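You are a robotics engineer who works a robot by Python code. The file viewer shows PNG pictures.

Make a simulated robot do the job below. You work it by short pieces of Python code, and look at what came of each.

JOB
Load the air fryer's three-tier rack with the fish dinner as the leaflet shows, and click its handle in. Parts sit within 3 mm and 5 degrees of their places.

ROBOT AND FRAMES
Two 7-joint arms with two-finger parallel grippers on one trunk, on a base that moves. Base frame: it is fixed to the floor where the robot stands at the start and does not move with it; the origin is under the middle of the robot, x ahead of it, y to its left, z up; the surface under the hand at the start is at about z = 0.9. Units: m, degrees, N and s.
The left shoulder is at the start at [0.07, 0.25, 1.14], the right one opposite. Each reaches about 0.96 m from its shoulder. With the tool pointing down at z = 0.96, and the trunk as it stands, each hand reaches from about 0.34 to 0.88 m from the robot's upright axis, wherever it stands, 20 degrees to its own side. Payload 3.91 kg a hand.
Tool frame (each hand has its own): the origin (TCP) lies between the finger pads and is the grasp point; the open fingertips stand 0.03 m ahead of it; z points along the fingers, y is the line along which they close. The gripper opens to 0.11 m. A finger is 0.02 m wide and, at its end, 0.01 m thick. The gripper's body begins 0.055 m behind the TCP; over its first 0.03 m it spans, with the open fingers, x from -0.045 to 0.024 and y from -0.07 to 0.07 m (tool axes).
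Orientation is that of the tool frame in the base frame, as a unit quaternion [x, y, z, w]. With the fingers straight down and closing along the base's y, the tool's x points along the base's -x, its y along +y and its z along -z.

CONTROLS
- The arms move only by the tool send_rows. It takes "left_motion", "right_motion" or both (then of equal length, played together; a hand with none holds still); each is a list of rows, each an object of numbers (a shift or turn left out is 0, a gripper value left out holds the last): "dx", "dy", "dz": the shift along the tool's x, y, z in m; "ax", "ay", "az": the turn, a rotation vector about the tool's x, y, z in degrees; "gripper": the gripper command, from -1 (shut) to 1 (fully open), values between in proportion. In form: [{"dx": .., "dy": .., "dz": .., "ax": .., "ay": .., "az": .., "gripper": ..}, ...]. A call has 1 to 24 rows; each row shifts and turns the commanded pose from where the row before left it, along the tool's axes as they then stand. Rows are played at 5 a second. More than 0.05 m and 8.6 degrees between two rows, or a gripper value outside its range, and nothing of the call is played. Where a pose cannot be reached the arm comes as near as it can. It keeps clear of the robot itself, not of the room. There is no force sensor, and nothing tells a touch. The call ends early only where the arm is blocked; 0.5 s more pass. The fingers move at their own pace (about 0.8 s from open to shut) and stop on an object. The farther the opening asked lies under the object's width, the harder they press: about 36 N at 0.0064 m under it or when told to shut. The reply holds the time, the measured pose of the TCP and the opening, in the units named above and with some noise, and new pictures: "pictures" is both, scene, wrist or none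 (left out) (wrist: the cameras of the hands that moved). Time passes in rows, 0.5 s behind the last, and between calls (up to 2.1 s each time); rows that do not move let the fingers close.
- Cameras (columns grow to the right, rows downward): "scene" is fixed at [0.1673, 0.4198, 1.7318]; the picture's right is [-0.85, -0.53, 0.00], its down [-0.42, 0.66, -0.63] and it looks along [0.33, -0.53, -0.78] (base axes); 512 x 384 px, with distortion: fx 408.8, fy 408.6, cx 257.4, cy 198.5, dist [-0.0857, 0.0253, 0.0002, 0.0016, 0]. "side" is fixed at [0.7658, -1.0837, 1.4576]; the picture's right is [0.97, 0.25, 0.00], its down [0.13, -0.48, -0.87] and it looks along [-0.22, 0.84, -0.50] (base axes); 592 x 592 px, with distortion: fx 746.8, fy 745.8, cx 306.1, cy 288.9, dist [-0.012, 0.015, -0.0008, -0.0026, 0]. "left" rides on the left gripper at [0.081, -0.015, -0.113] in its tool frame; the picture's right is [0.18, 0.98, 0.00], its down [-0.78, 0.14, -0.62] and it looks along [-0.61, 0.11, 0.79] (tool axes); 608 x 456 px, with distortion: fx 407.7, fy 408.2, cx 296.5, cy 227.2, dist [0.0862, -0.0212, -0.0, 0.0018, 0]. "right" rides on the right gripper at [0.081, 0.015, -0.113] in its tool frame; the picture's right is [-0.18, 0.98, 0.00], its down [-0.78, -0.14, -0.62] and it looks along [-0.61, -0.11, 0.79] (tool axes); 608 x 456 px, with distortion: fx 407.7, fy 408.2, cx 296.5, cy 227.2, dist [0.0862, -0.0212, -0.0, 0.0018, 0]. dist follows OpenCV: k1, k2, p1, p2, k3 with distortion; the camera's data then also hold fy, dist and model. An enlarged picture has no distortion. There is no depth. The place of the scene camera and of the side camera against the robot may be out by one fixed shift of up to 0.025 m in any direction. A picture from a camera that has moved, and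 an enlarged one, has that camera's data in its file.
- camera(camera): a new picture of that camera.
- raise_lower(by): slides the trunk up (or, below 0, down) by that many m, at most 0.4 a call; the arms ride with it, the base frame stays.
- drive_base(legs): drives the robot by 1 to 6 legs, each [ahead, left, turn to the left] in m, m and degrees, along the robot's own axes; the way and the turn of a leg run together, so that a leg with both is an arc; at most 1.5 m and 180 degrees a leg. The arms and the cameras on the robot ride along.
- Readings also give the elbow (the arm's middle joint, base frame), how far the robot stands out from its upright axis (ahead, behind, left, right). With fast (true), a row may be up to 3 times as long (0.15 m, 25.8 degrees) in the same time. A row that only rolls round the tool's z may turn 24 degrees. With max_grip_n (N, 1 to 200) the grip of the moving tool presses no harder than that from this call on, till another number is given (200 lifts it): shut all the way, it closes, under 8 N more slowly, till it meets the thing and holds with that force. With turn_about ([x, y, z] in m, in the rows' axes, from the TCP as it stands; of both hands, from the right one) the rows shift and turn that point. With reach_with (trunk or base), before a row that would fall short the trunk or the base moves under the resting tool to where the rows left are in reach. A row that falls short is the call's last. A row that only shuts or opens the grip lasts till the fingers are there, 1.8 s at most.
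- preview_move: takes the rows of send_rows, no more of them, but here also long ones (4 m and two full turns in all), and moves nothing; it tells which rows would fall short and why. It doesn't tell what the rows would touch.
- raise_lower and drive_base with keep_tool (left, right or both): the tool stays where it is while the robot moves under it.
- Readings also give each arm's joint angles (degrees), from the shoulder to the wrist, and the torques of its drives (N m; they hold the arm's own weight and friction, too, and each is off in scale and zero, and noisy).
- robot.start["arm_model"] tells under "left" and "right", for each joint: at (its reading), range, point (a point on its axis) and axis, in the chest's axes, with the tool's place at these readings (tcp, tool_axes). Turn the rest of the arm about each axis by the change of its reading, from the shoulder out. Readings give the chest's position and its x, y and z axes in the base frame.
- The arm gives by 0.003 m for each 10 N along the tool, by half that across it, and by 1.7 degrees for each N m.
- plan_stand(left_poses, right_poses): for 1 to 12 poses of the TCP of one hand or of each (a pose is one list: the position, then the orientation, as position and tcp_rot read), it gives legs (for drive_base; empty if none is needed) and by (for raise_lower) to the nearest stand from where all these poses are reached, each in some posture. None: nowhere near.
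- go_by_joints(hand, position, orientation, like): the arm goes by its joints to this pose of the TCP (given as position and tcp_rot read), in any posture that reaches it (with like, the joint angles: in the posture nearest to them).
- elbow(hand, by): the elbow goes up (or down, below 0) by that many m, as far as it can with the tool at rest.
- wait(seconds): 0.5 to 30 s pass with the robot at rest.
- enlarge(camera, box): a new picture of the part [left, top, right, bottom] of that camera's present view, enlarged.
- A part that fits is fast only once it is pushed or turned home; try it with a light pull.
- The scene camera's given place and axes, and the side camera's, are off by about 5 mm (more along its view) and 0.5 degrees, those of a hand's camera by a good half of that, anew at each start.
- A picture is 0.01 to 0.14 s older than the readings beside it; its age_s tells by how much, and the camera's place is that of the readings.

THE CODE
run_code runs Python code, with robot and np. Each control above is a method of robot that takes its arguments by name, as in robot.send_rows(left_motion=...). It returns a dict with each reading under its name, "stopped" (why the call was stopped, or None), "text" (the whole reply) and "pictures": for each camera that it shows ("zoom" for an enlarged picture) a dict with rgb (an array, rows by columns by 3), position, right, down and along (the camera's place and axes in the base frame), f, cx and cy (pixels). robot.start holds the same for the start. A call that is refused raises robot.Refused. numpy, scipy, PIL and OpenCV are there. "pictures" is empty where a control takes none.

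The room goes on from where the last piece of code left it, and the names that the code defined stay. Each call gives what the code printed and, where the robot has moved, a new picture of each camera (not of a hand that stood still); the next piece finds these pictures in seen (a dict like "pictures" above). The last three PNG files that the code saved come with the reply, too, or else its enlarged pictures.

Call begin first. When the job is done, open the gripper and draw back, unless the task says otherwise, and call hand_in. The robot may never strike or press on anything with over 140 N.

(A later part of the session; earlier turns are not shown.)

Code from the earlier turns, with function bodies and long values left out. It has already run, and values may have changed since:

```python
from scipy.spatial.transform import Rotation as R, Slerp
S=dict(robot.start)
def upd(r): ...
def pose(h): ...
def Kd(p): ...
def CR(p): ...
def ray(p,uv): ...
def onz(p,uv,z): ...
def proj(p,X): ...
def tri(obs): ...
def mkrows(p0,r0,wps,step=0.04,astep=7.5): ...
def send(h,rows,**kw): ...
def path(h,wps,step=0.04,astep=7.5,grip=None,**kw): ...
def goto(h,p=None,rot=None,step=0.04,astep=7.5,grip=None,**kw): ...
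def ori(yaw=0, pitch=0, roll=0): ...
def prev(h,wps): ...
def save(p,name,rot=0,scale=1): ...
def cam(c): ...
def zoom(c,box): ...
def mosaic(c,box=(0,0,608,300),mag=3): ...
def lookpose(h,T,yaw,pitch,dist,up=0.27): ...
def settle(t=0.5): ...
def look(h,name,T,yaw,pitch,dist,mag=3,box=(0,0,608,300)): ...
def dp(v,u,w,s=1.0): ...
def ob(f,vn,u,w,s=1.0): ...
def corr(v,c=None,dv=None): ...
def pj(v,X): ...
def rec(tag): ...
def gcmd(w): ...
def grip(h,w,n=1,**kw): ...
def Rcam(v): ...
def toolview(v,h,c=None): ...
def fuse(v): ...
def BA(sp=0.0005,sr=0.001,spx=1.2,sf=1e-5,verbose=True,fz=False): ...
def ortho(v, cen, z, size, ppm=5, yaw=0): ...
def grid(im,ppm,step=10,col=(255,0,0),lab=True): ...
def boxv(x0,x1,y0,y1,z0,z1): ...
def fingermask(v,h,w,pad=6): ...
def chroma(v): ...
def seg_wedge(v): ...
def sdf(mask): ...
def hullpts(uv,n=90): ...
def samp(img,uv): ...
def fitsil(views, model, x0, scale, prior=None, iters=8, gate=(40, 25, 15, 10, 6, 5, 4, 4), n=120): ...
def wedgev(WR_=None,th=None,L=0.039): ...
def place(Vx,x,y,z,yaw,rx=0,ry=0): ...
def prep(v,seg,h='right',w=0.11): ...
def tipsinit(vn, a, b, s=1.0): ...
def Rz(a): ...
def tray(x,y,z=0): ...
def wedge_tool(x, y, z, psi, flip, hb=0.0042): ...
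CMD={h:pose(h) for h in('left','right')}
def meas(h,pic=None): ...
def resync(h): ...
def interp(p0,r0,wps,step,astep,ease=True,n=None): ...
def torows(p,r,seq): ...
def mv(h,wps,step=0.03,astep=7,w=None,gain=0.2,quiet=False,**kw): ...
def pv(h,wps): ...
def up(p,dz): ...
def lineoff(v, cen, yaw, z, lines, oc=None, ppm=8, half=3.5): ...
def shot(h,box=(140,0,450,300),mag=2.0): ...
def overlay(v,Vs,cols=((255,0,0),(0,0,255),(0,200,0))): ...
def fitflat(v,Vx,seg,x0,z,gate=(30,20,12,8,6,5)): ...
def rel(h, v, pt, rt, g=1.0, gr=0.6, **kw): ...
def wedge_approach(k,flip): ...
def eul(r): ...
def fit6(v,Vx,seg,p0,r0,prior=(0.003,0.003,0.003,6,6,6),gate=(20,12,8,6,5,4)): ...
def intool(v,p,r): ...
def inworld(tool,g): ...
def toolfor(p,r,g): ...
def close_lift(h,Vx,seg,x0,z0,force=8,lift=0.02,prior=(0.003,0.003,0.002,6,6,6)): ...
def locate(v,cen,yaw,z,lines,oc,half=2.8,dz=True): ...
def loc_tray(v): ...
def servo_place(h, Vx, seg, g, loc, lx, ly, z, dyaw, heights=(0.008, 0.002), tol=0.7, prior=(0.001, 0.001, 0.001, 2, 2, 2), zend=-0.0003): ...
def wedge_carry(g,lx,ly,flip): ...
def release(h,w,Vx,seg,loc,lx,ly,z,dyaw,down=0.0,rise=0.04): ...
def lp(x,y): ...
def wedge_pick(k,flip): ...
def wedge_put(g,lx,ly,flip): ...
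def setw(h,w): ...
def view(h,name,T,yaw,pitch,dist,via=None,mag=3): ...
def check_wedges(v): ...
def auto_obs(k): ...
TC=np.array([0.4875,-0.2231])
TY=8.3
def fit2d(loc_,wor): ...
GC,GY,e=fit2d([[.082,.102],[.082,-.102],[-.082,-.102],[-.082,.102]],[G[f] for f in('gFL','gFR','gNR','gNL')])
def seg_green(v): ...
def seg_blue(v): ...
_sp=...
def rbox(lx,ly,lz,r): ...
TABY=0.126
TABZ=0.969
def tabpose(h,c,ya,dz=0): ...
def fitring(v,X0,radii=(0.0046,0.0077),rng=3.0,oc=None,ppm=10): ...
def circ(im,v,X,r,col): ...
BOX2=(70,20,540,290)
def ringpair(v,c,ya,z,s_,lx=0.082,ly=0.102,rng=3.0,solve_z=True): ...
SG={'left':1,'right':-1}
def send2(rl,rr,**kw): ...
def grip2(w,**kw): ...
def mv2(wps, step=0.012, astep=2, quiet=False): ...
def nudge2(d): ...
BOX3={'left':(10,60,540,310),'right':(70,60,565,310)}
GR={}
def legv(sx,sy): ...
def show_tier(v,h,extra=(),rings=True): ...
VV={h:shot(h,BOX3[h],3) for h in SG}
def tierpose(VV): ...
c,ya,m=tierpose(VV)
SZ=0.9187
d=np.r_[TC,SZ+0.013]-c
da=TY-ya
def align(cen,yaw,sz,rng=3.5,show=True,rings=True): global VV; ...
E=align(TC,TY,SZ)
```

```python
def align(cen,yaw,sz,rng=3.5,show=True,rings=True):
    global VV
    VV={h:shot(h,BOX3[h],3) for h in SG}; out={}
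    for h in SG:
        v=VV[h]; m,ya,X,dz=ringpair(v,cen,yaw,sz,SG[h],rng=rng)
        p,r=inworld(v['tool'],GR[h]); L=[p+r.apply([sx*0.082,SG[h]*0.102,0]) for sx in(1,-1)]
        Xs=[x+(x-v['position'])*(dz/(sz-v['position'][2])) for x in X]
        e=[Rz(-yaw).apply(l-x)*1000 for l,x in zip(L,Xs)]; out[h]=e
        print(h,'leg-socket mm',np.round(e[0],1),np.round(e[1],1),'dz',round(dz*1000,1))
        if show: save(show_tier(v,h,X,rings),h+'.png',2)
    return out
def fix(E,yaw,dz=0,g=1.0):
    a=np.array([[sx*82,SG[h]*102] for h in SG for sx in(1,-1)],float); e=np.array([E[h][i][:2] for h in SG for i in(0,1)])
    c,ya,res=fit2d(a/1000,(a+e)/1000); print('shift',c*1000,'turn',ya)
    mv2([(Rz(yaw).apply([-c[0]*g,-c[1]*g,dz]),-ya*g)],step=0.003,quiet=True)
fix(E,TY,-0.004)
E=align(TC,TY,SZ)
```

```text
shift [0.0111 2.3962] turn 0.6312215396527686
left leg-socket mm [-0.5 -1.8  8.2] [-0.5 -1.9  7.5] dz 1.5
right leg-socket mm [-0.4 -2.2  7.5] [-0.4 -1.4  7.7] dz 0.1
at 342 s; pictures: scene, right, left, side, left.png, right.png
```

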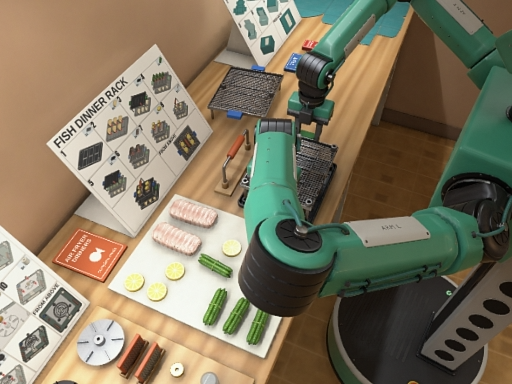

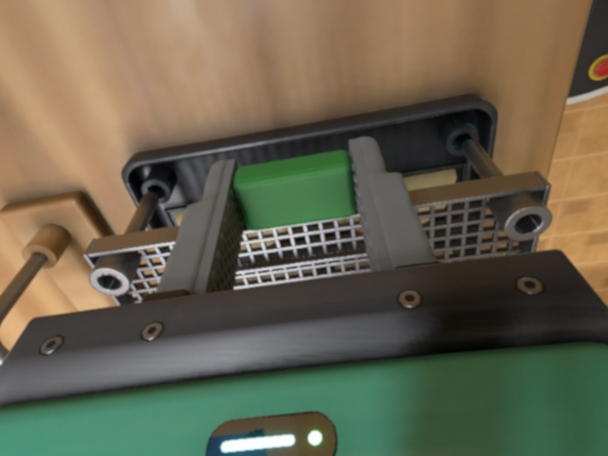

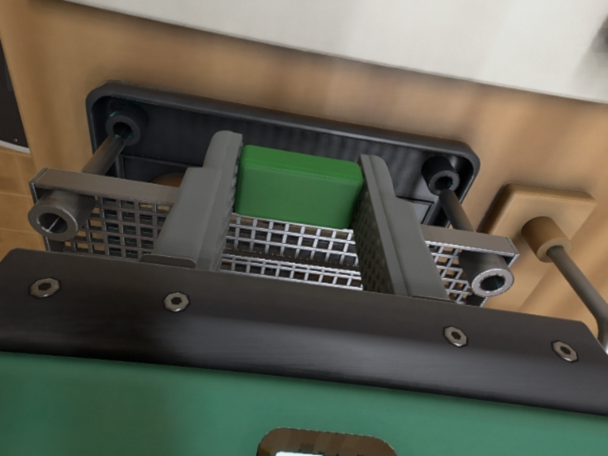

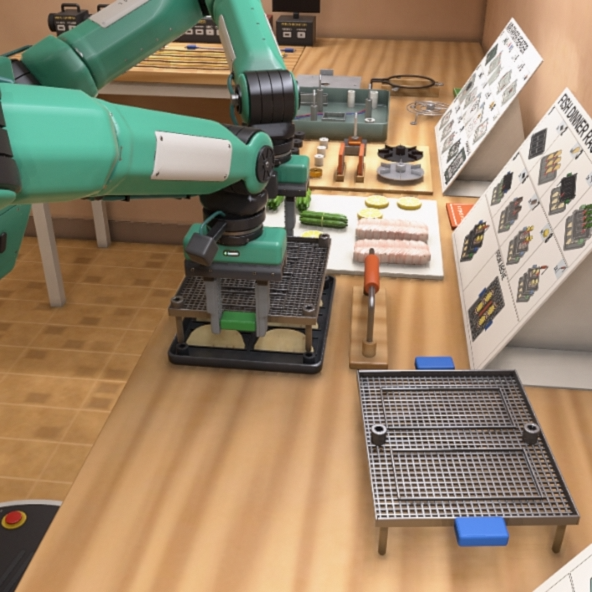

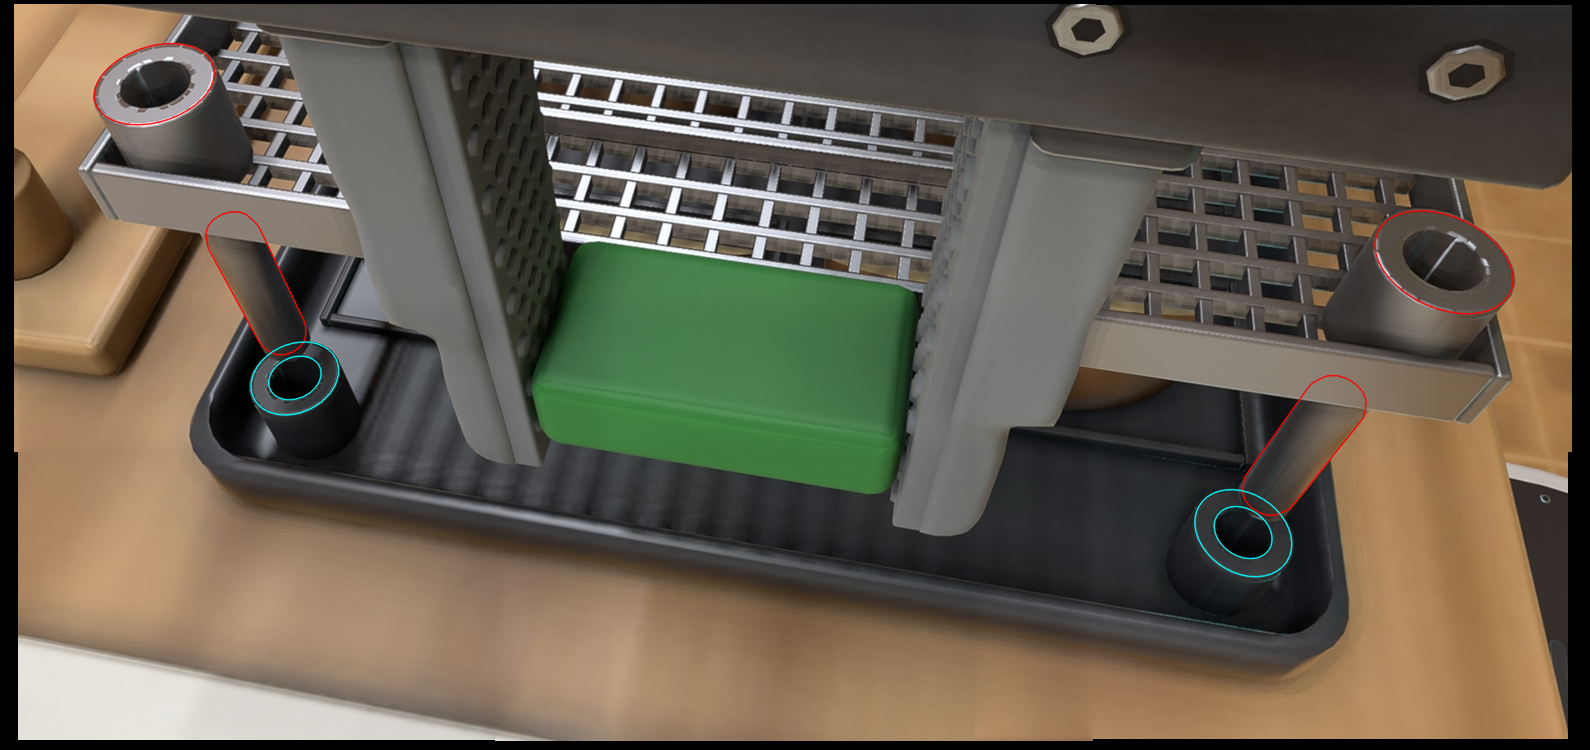

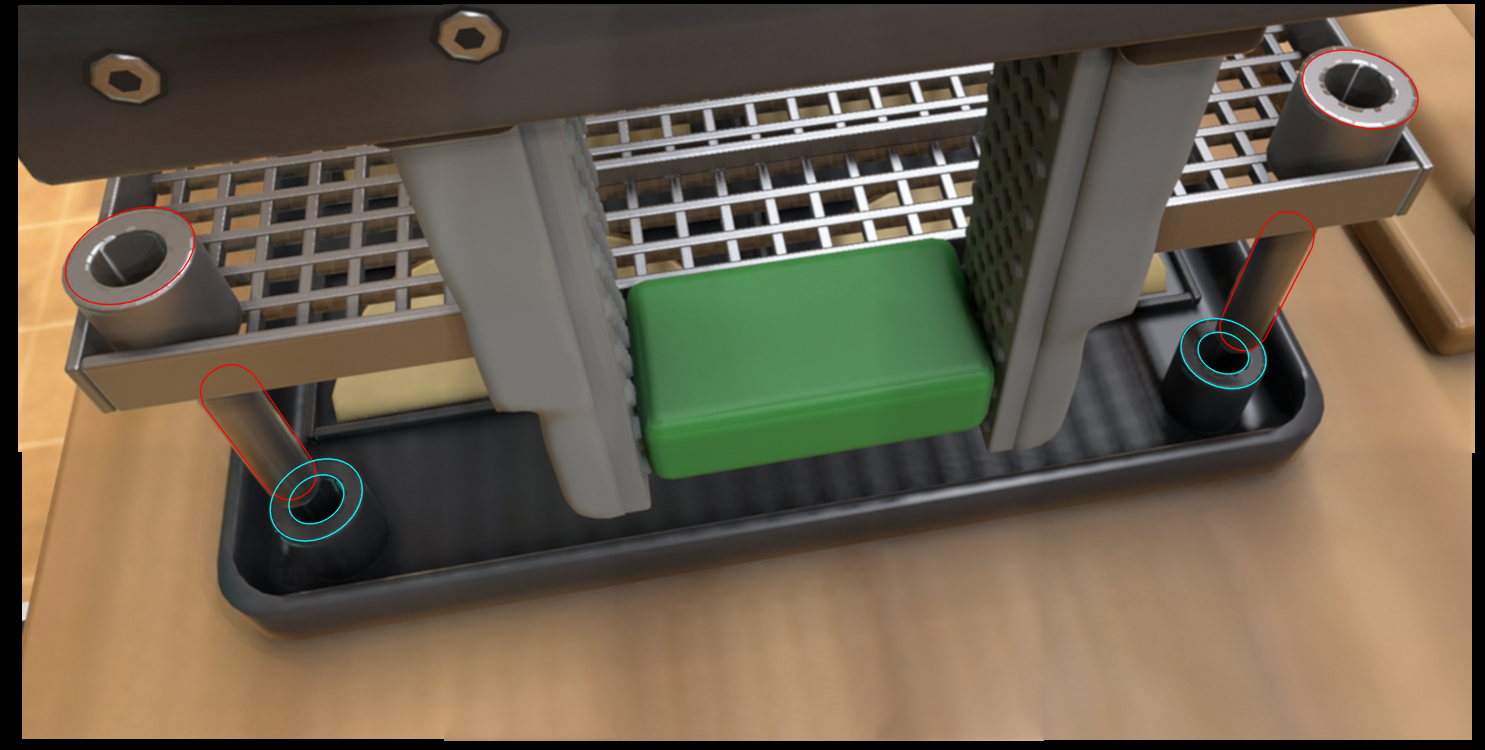

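```python
fix(E,TY,-0.004,g=0.5)
E=align(TC,TY,SZ)
```

```text
shift [-0.4449 -1.8336] turn -0.02073073114288861
left leg-socket mm [ 0.3 -0.2  4.7] [ 0.3 -0.6  4. ] dz 1.6
right leg-socket mm [ 0.5 -1.   4.1] [ 0.5 -0.1  4.1] dz 1.1
at 344 s; pictures: scene, right, left, side, left.png, right.png
```

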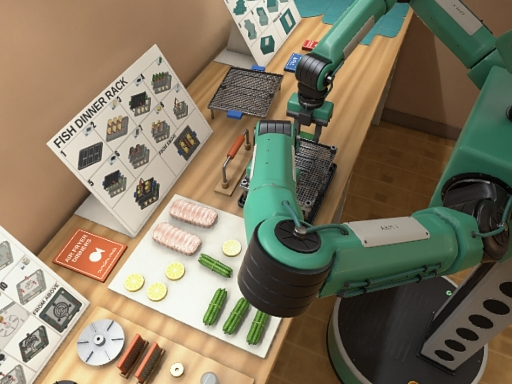

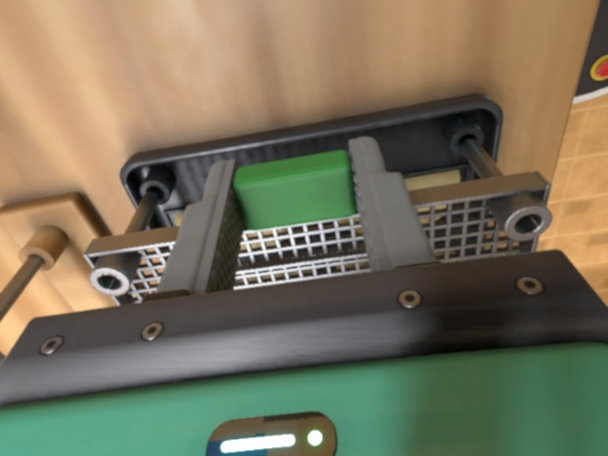

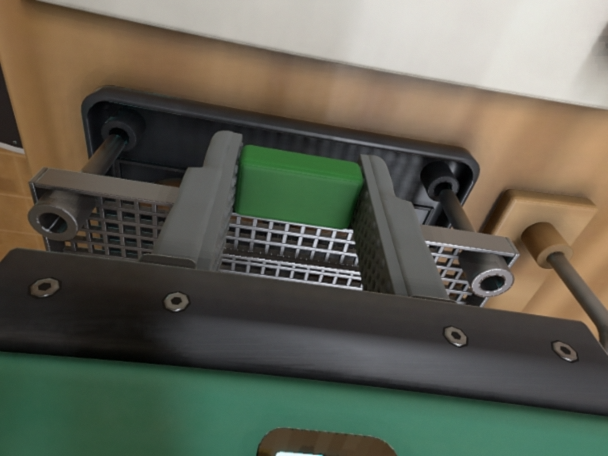

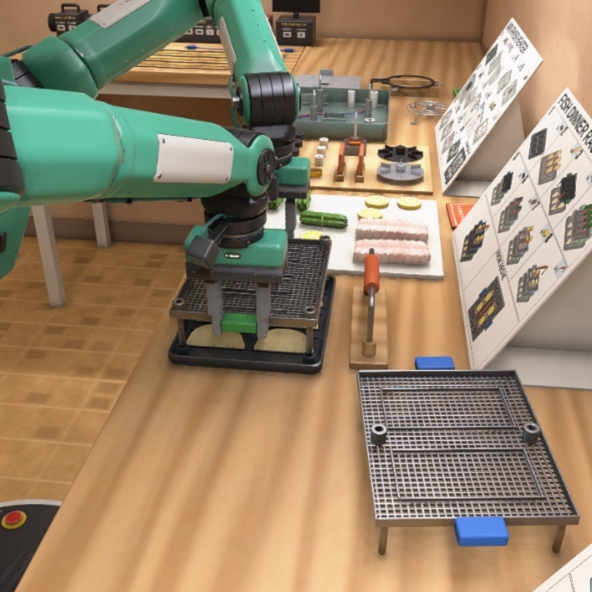

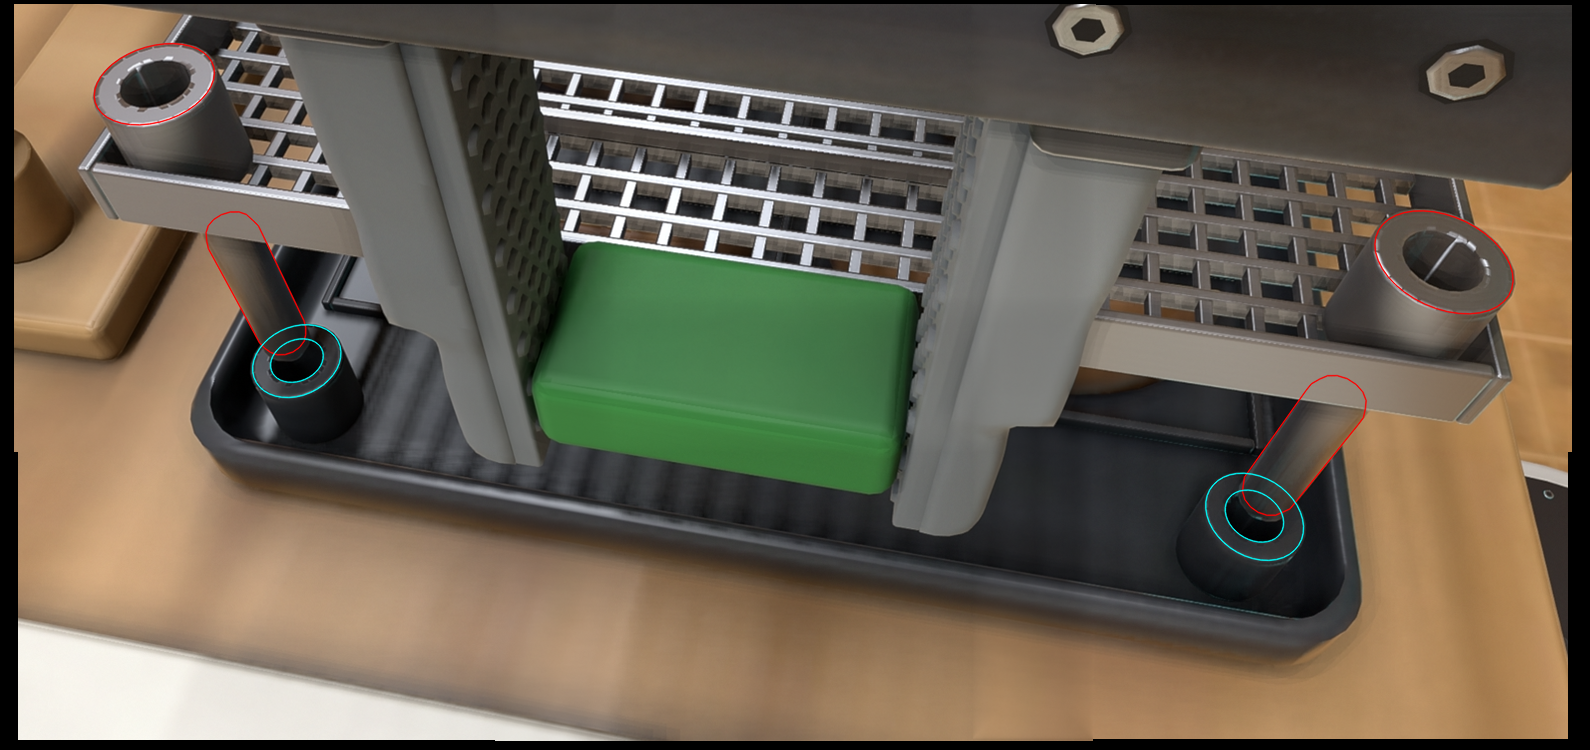

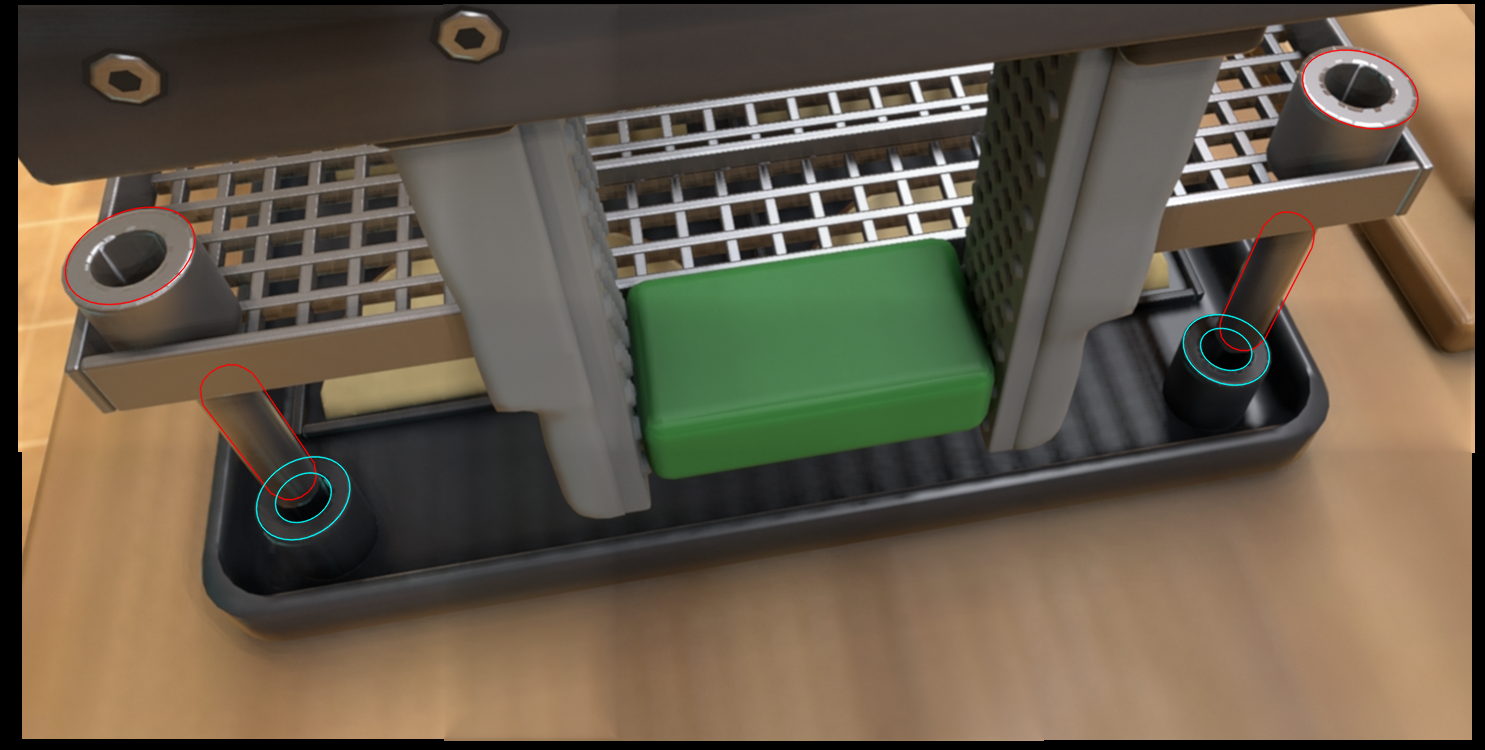

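```python
mv2([([0,0,-0.009],0)],step=0.002)
E=align(TC,TY,SZ)
print(S['left_joint torques'],S['right_joint torques'])
```

```text
left [ 0.4702 -0.0994  0.982 ] err [-0.3  1.1 -2.7] [ 0.17 -0.06  0.17] 0.0437 [ 126   53 -127  124  -77   73  160]
right [ 0.5061 -0.3455  0.9818] err [-2.   3.2 -0.9] [-0.42 -0.12 -0.11] 0.0437 [ 116   14 -114  104  -69   69  163]
left leg-socket mm [ 0.5  0.4 -4.3] [ 0.5  0.2 -4.6] dz 1.2
right leg-socket mm [ 0.5 -0.5 -5. ] [ 0.5  0.7 -5. ] dz 0.1
[16.26, -7.6, 12.93, -4.78, -0.48, -0.36, -0.16] [28.9, 1.16, 10.15, -3.63, -0.05, -0.25, -0.15]
at 347 s; pictures: scene, right, left, side, left.png, right.png
```

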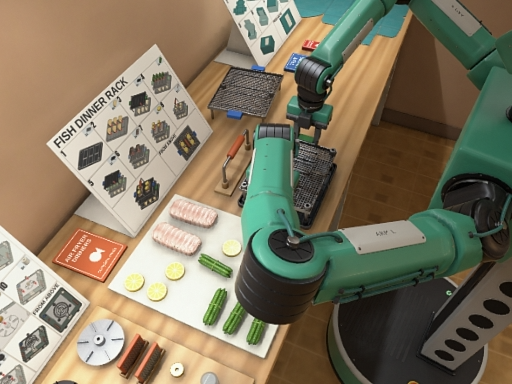

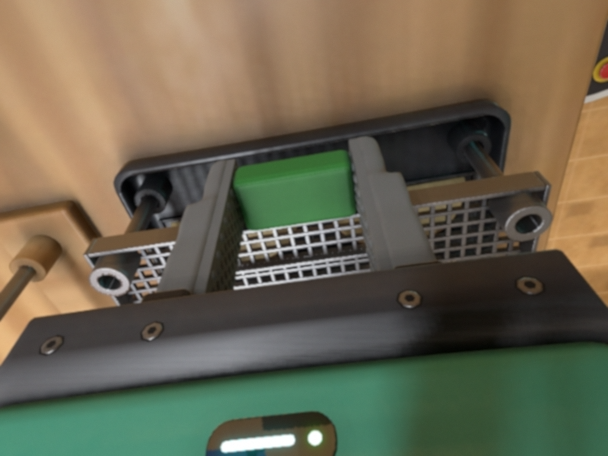

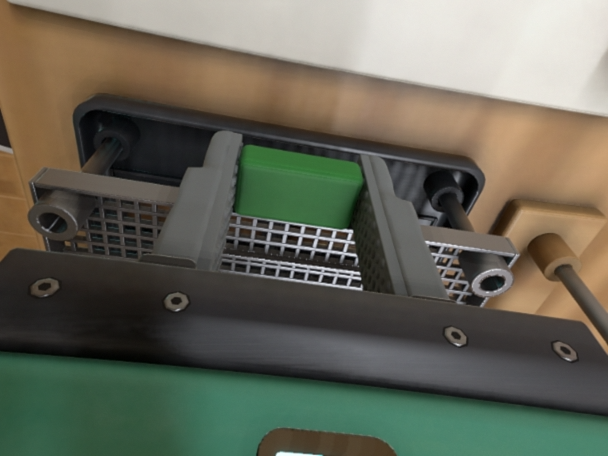

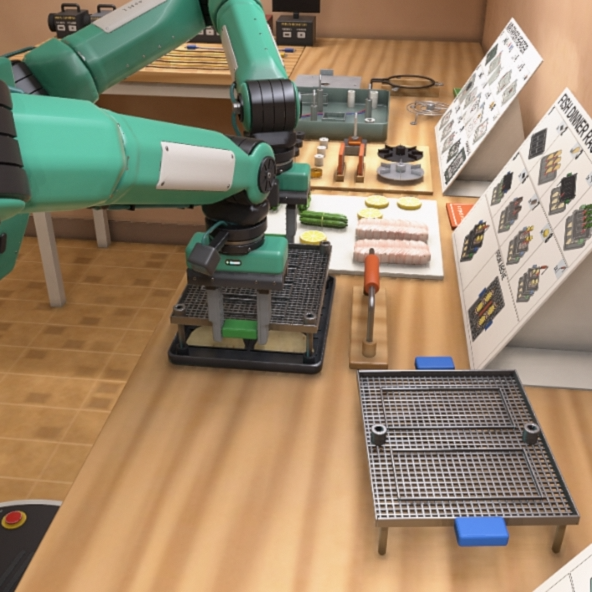

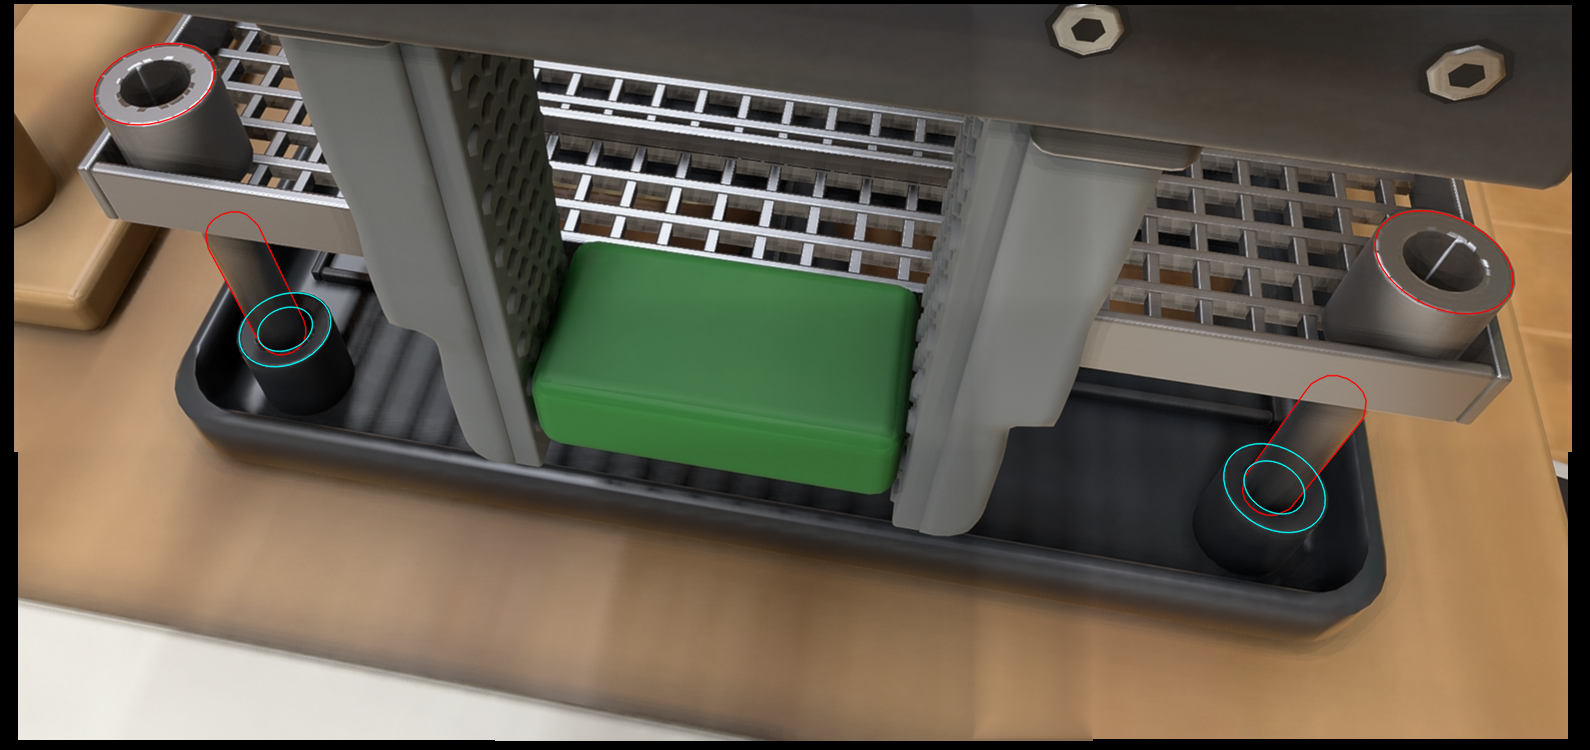

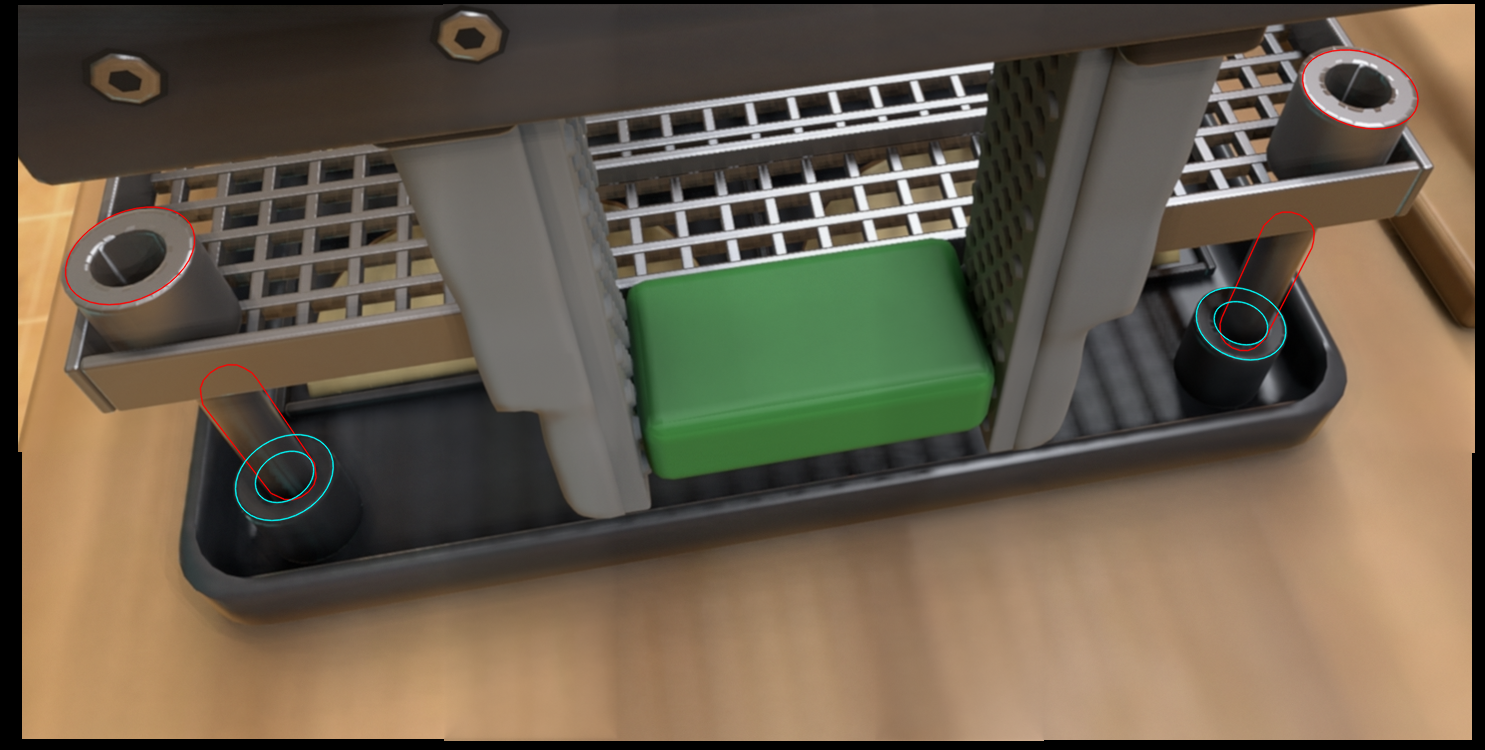

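```python
for d in(0.007,0.003,0.003):
    mv2([([0,0,-d],0)],step=0.002,quiet=True)
    E=align(TC,TY,SZ)
    print(S['left_joint torques'],S['right_joint torques'])
```

```text
left leg-socket mm [ -0.4   0.4 -10.9] [ -0.4  -0.5 -11.2] dz 0.7
right leg-socket mm [  0.4  -0.7 -11.6] [  0.4   0.5 -11.7] dz -0.2
[16.26, -7.88, 14.18, -1.79, 0.38, -0.82, -0.14] [29.8, 0.04, 9.34, -4.46, 0.0, -0.71, 0.05]
left leg-socket mm [ -0.4  -0.1 -13.4] [ -0.4  -0.5 -13.3] dz 1.3
right leg-socket mm [ -0.1  -1.1 -14.1] [ -0.1   0.8 -14.1] dz 0.3
[16.26, -7.38, 13.43, -3.31, 0.06, -0.04, -0.05] [27.9, 1.07, 8.07, -3.51, -0.03, 0.1, -0.18]
left leg-socket mm [ -0.5   0.  -13.8] [ -0.5  -0.6 -13.9] dz 2.1
right leg-socket mm [ -0.   -1.2 -13.9] [ -0.    0.7 -14.3] dz -0.1
[13.9, -8.48, 12.45, -0.43, 0.46, -0.9, -0.17] [23.71, -1.88, 7.77, -2.79, -0.12, -1.39, 0.05]
at 354 s; pictures: scene, right, left, side, left.png, right.png
```

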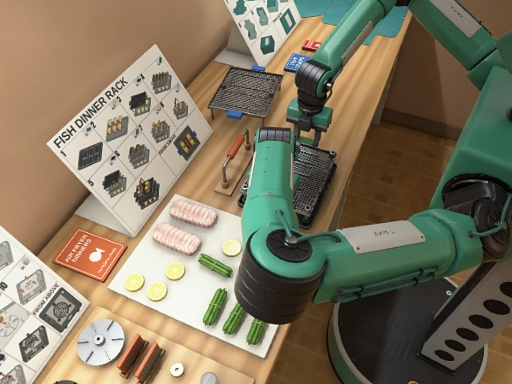

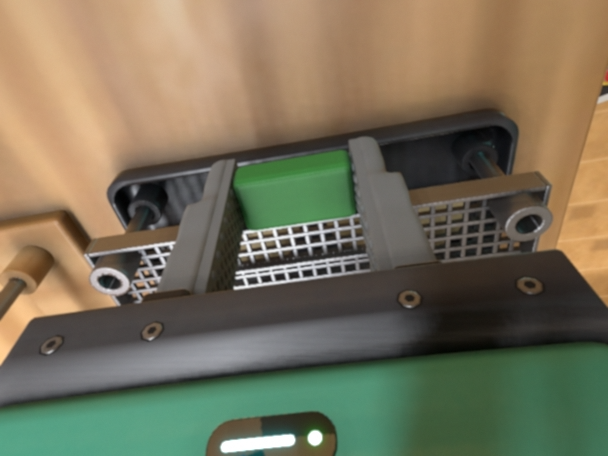

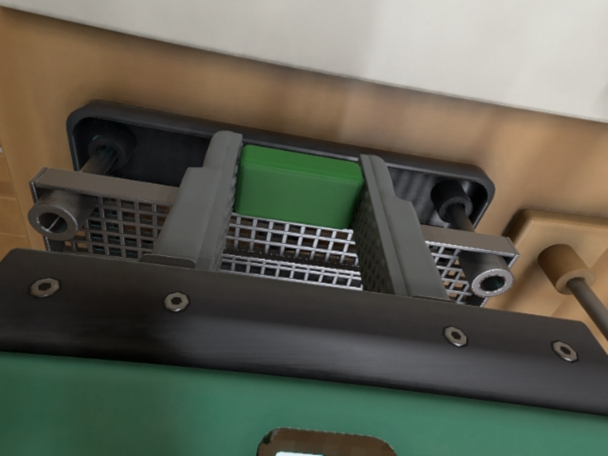

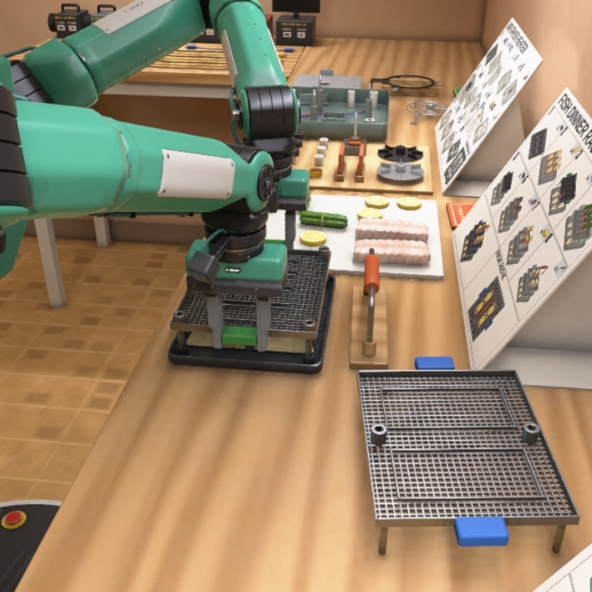

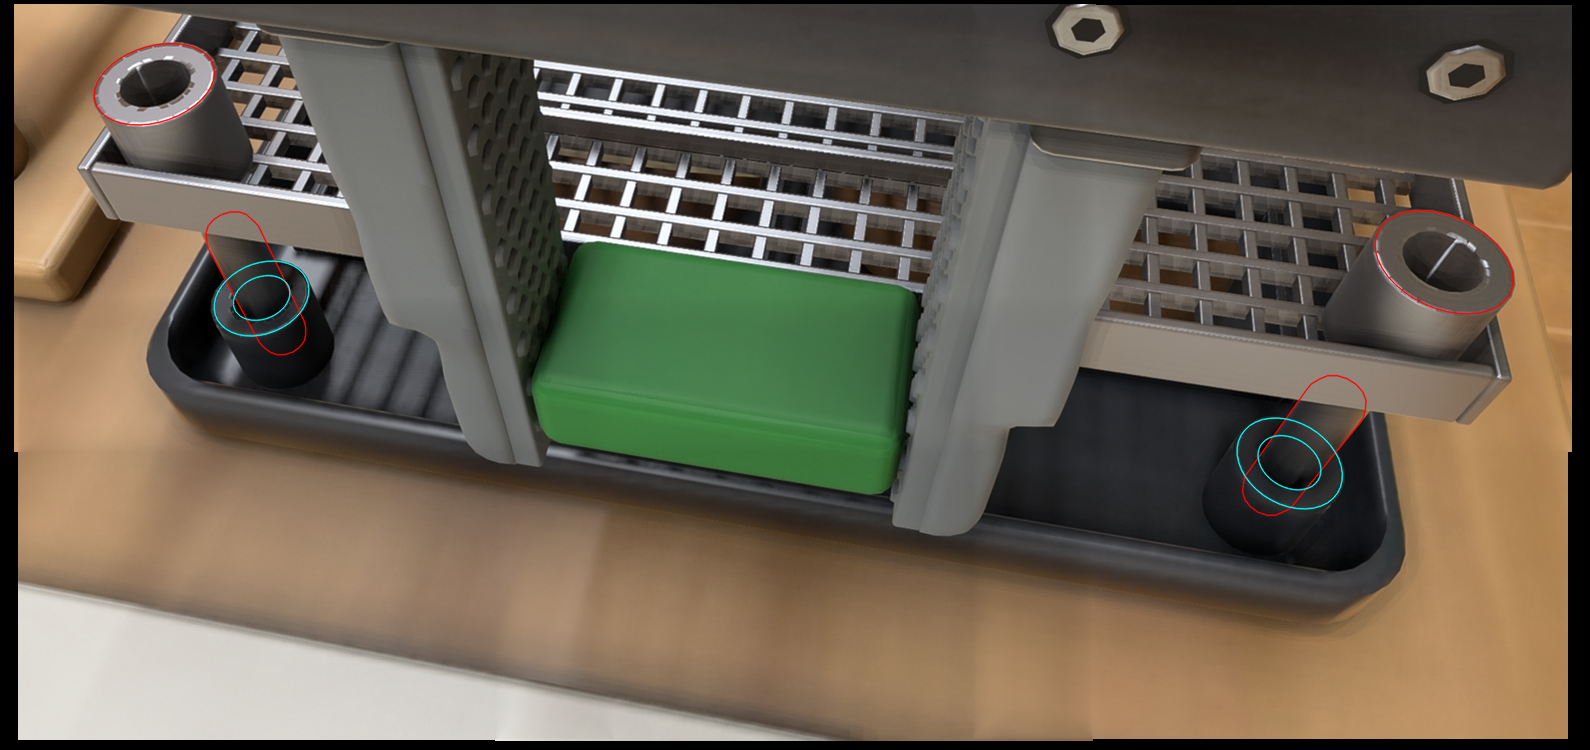

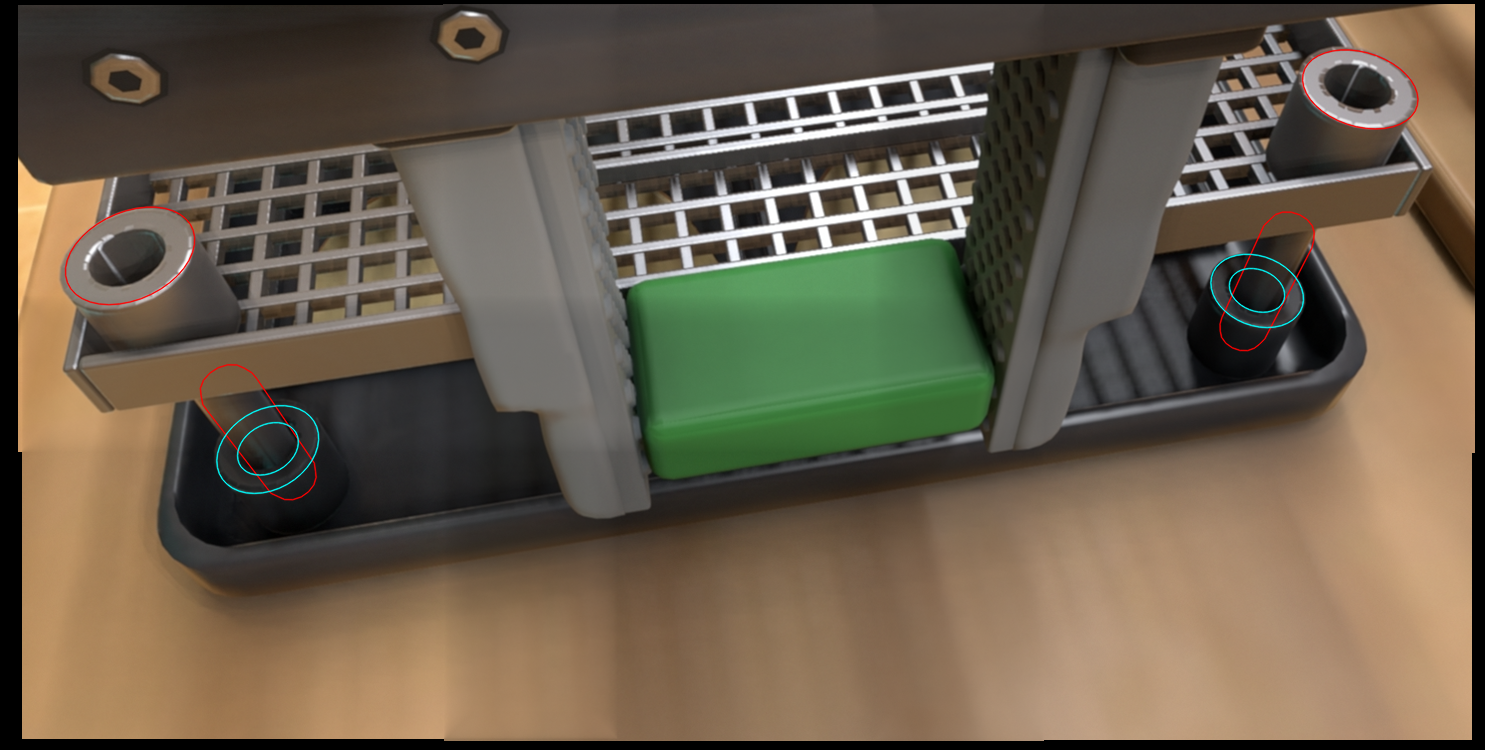

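```python
mv2([([0,0,-0.0025],0)],step=0.002,quiet=True)
E=align(TC,TY,SZ)
print(S['left_joint torques'],S['right_joint torques'])
mv2([([0,0,0.0045],0)],step=0.002,quiet=True)
grip2(0.062,max_grip_n=200)
mv2([([0,0,0.05],0)],step=0.01)
VV={h:shot(h,BOX3[h],3) for h in SG}
for h in SG:
    m,ya,X,dz=ringpair(VV[h],TC,TY,0.9677,SG[h]); print(h,Rz(-TY).apply(m-np.r_[TC,0])*1000,ya)
save(zoom('side',[160,250,345,380]),'a.png',0,2)
```

```text
left leg-socket mm [ -0.6   0.1 -13.7] [ -0.6  -0.7 -14. ] dz 2.1
right leg-socket mm [  0.2  -0.9 -14.2] [  0.2  -0.1 -14.7] dz 0.1
[13.35, -6.65, 10.07, 0.08, 0.57, -0.9, -0.19] [22.08, -1.13, 5.85, -2.96, -0.37, -0.98, -0.06]
widths 0.0615 0.0615
left [ 0.4689 -0.1024  1.0221] err [-1.6 -2.  -1.6] [ 0.08 -0.03  0.14] 0.0615 [ 128   54 -124  124  -72   78  160]
right [ 0.5058 -0.3474  1.0213] err [-2.4  1.3 -0.4] [-0.12 -0.01 -0.02] 0.0615 [ 118   15 -111  103  -66   73  161]
left [  0.3274 101.7856 969.8754] 8.43429979546849
right [  -0.2599 -101.3621  967.7874] 8.260406598160607
at 362 s; pictures: scene, right, left, side, left.png, right.png, a.png
```

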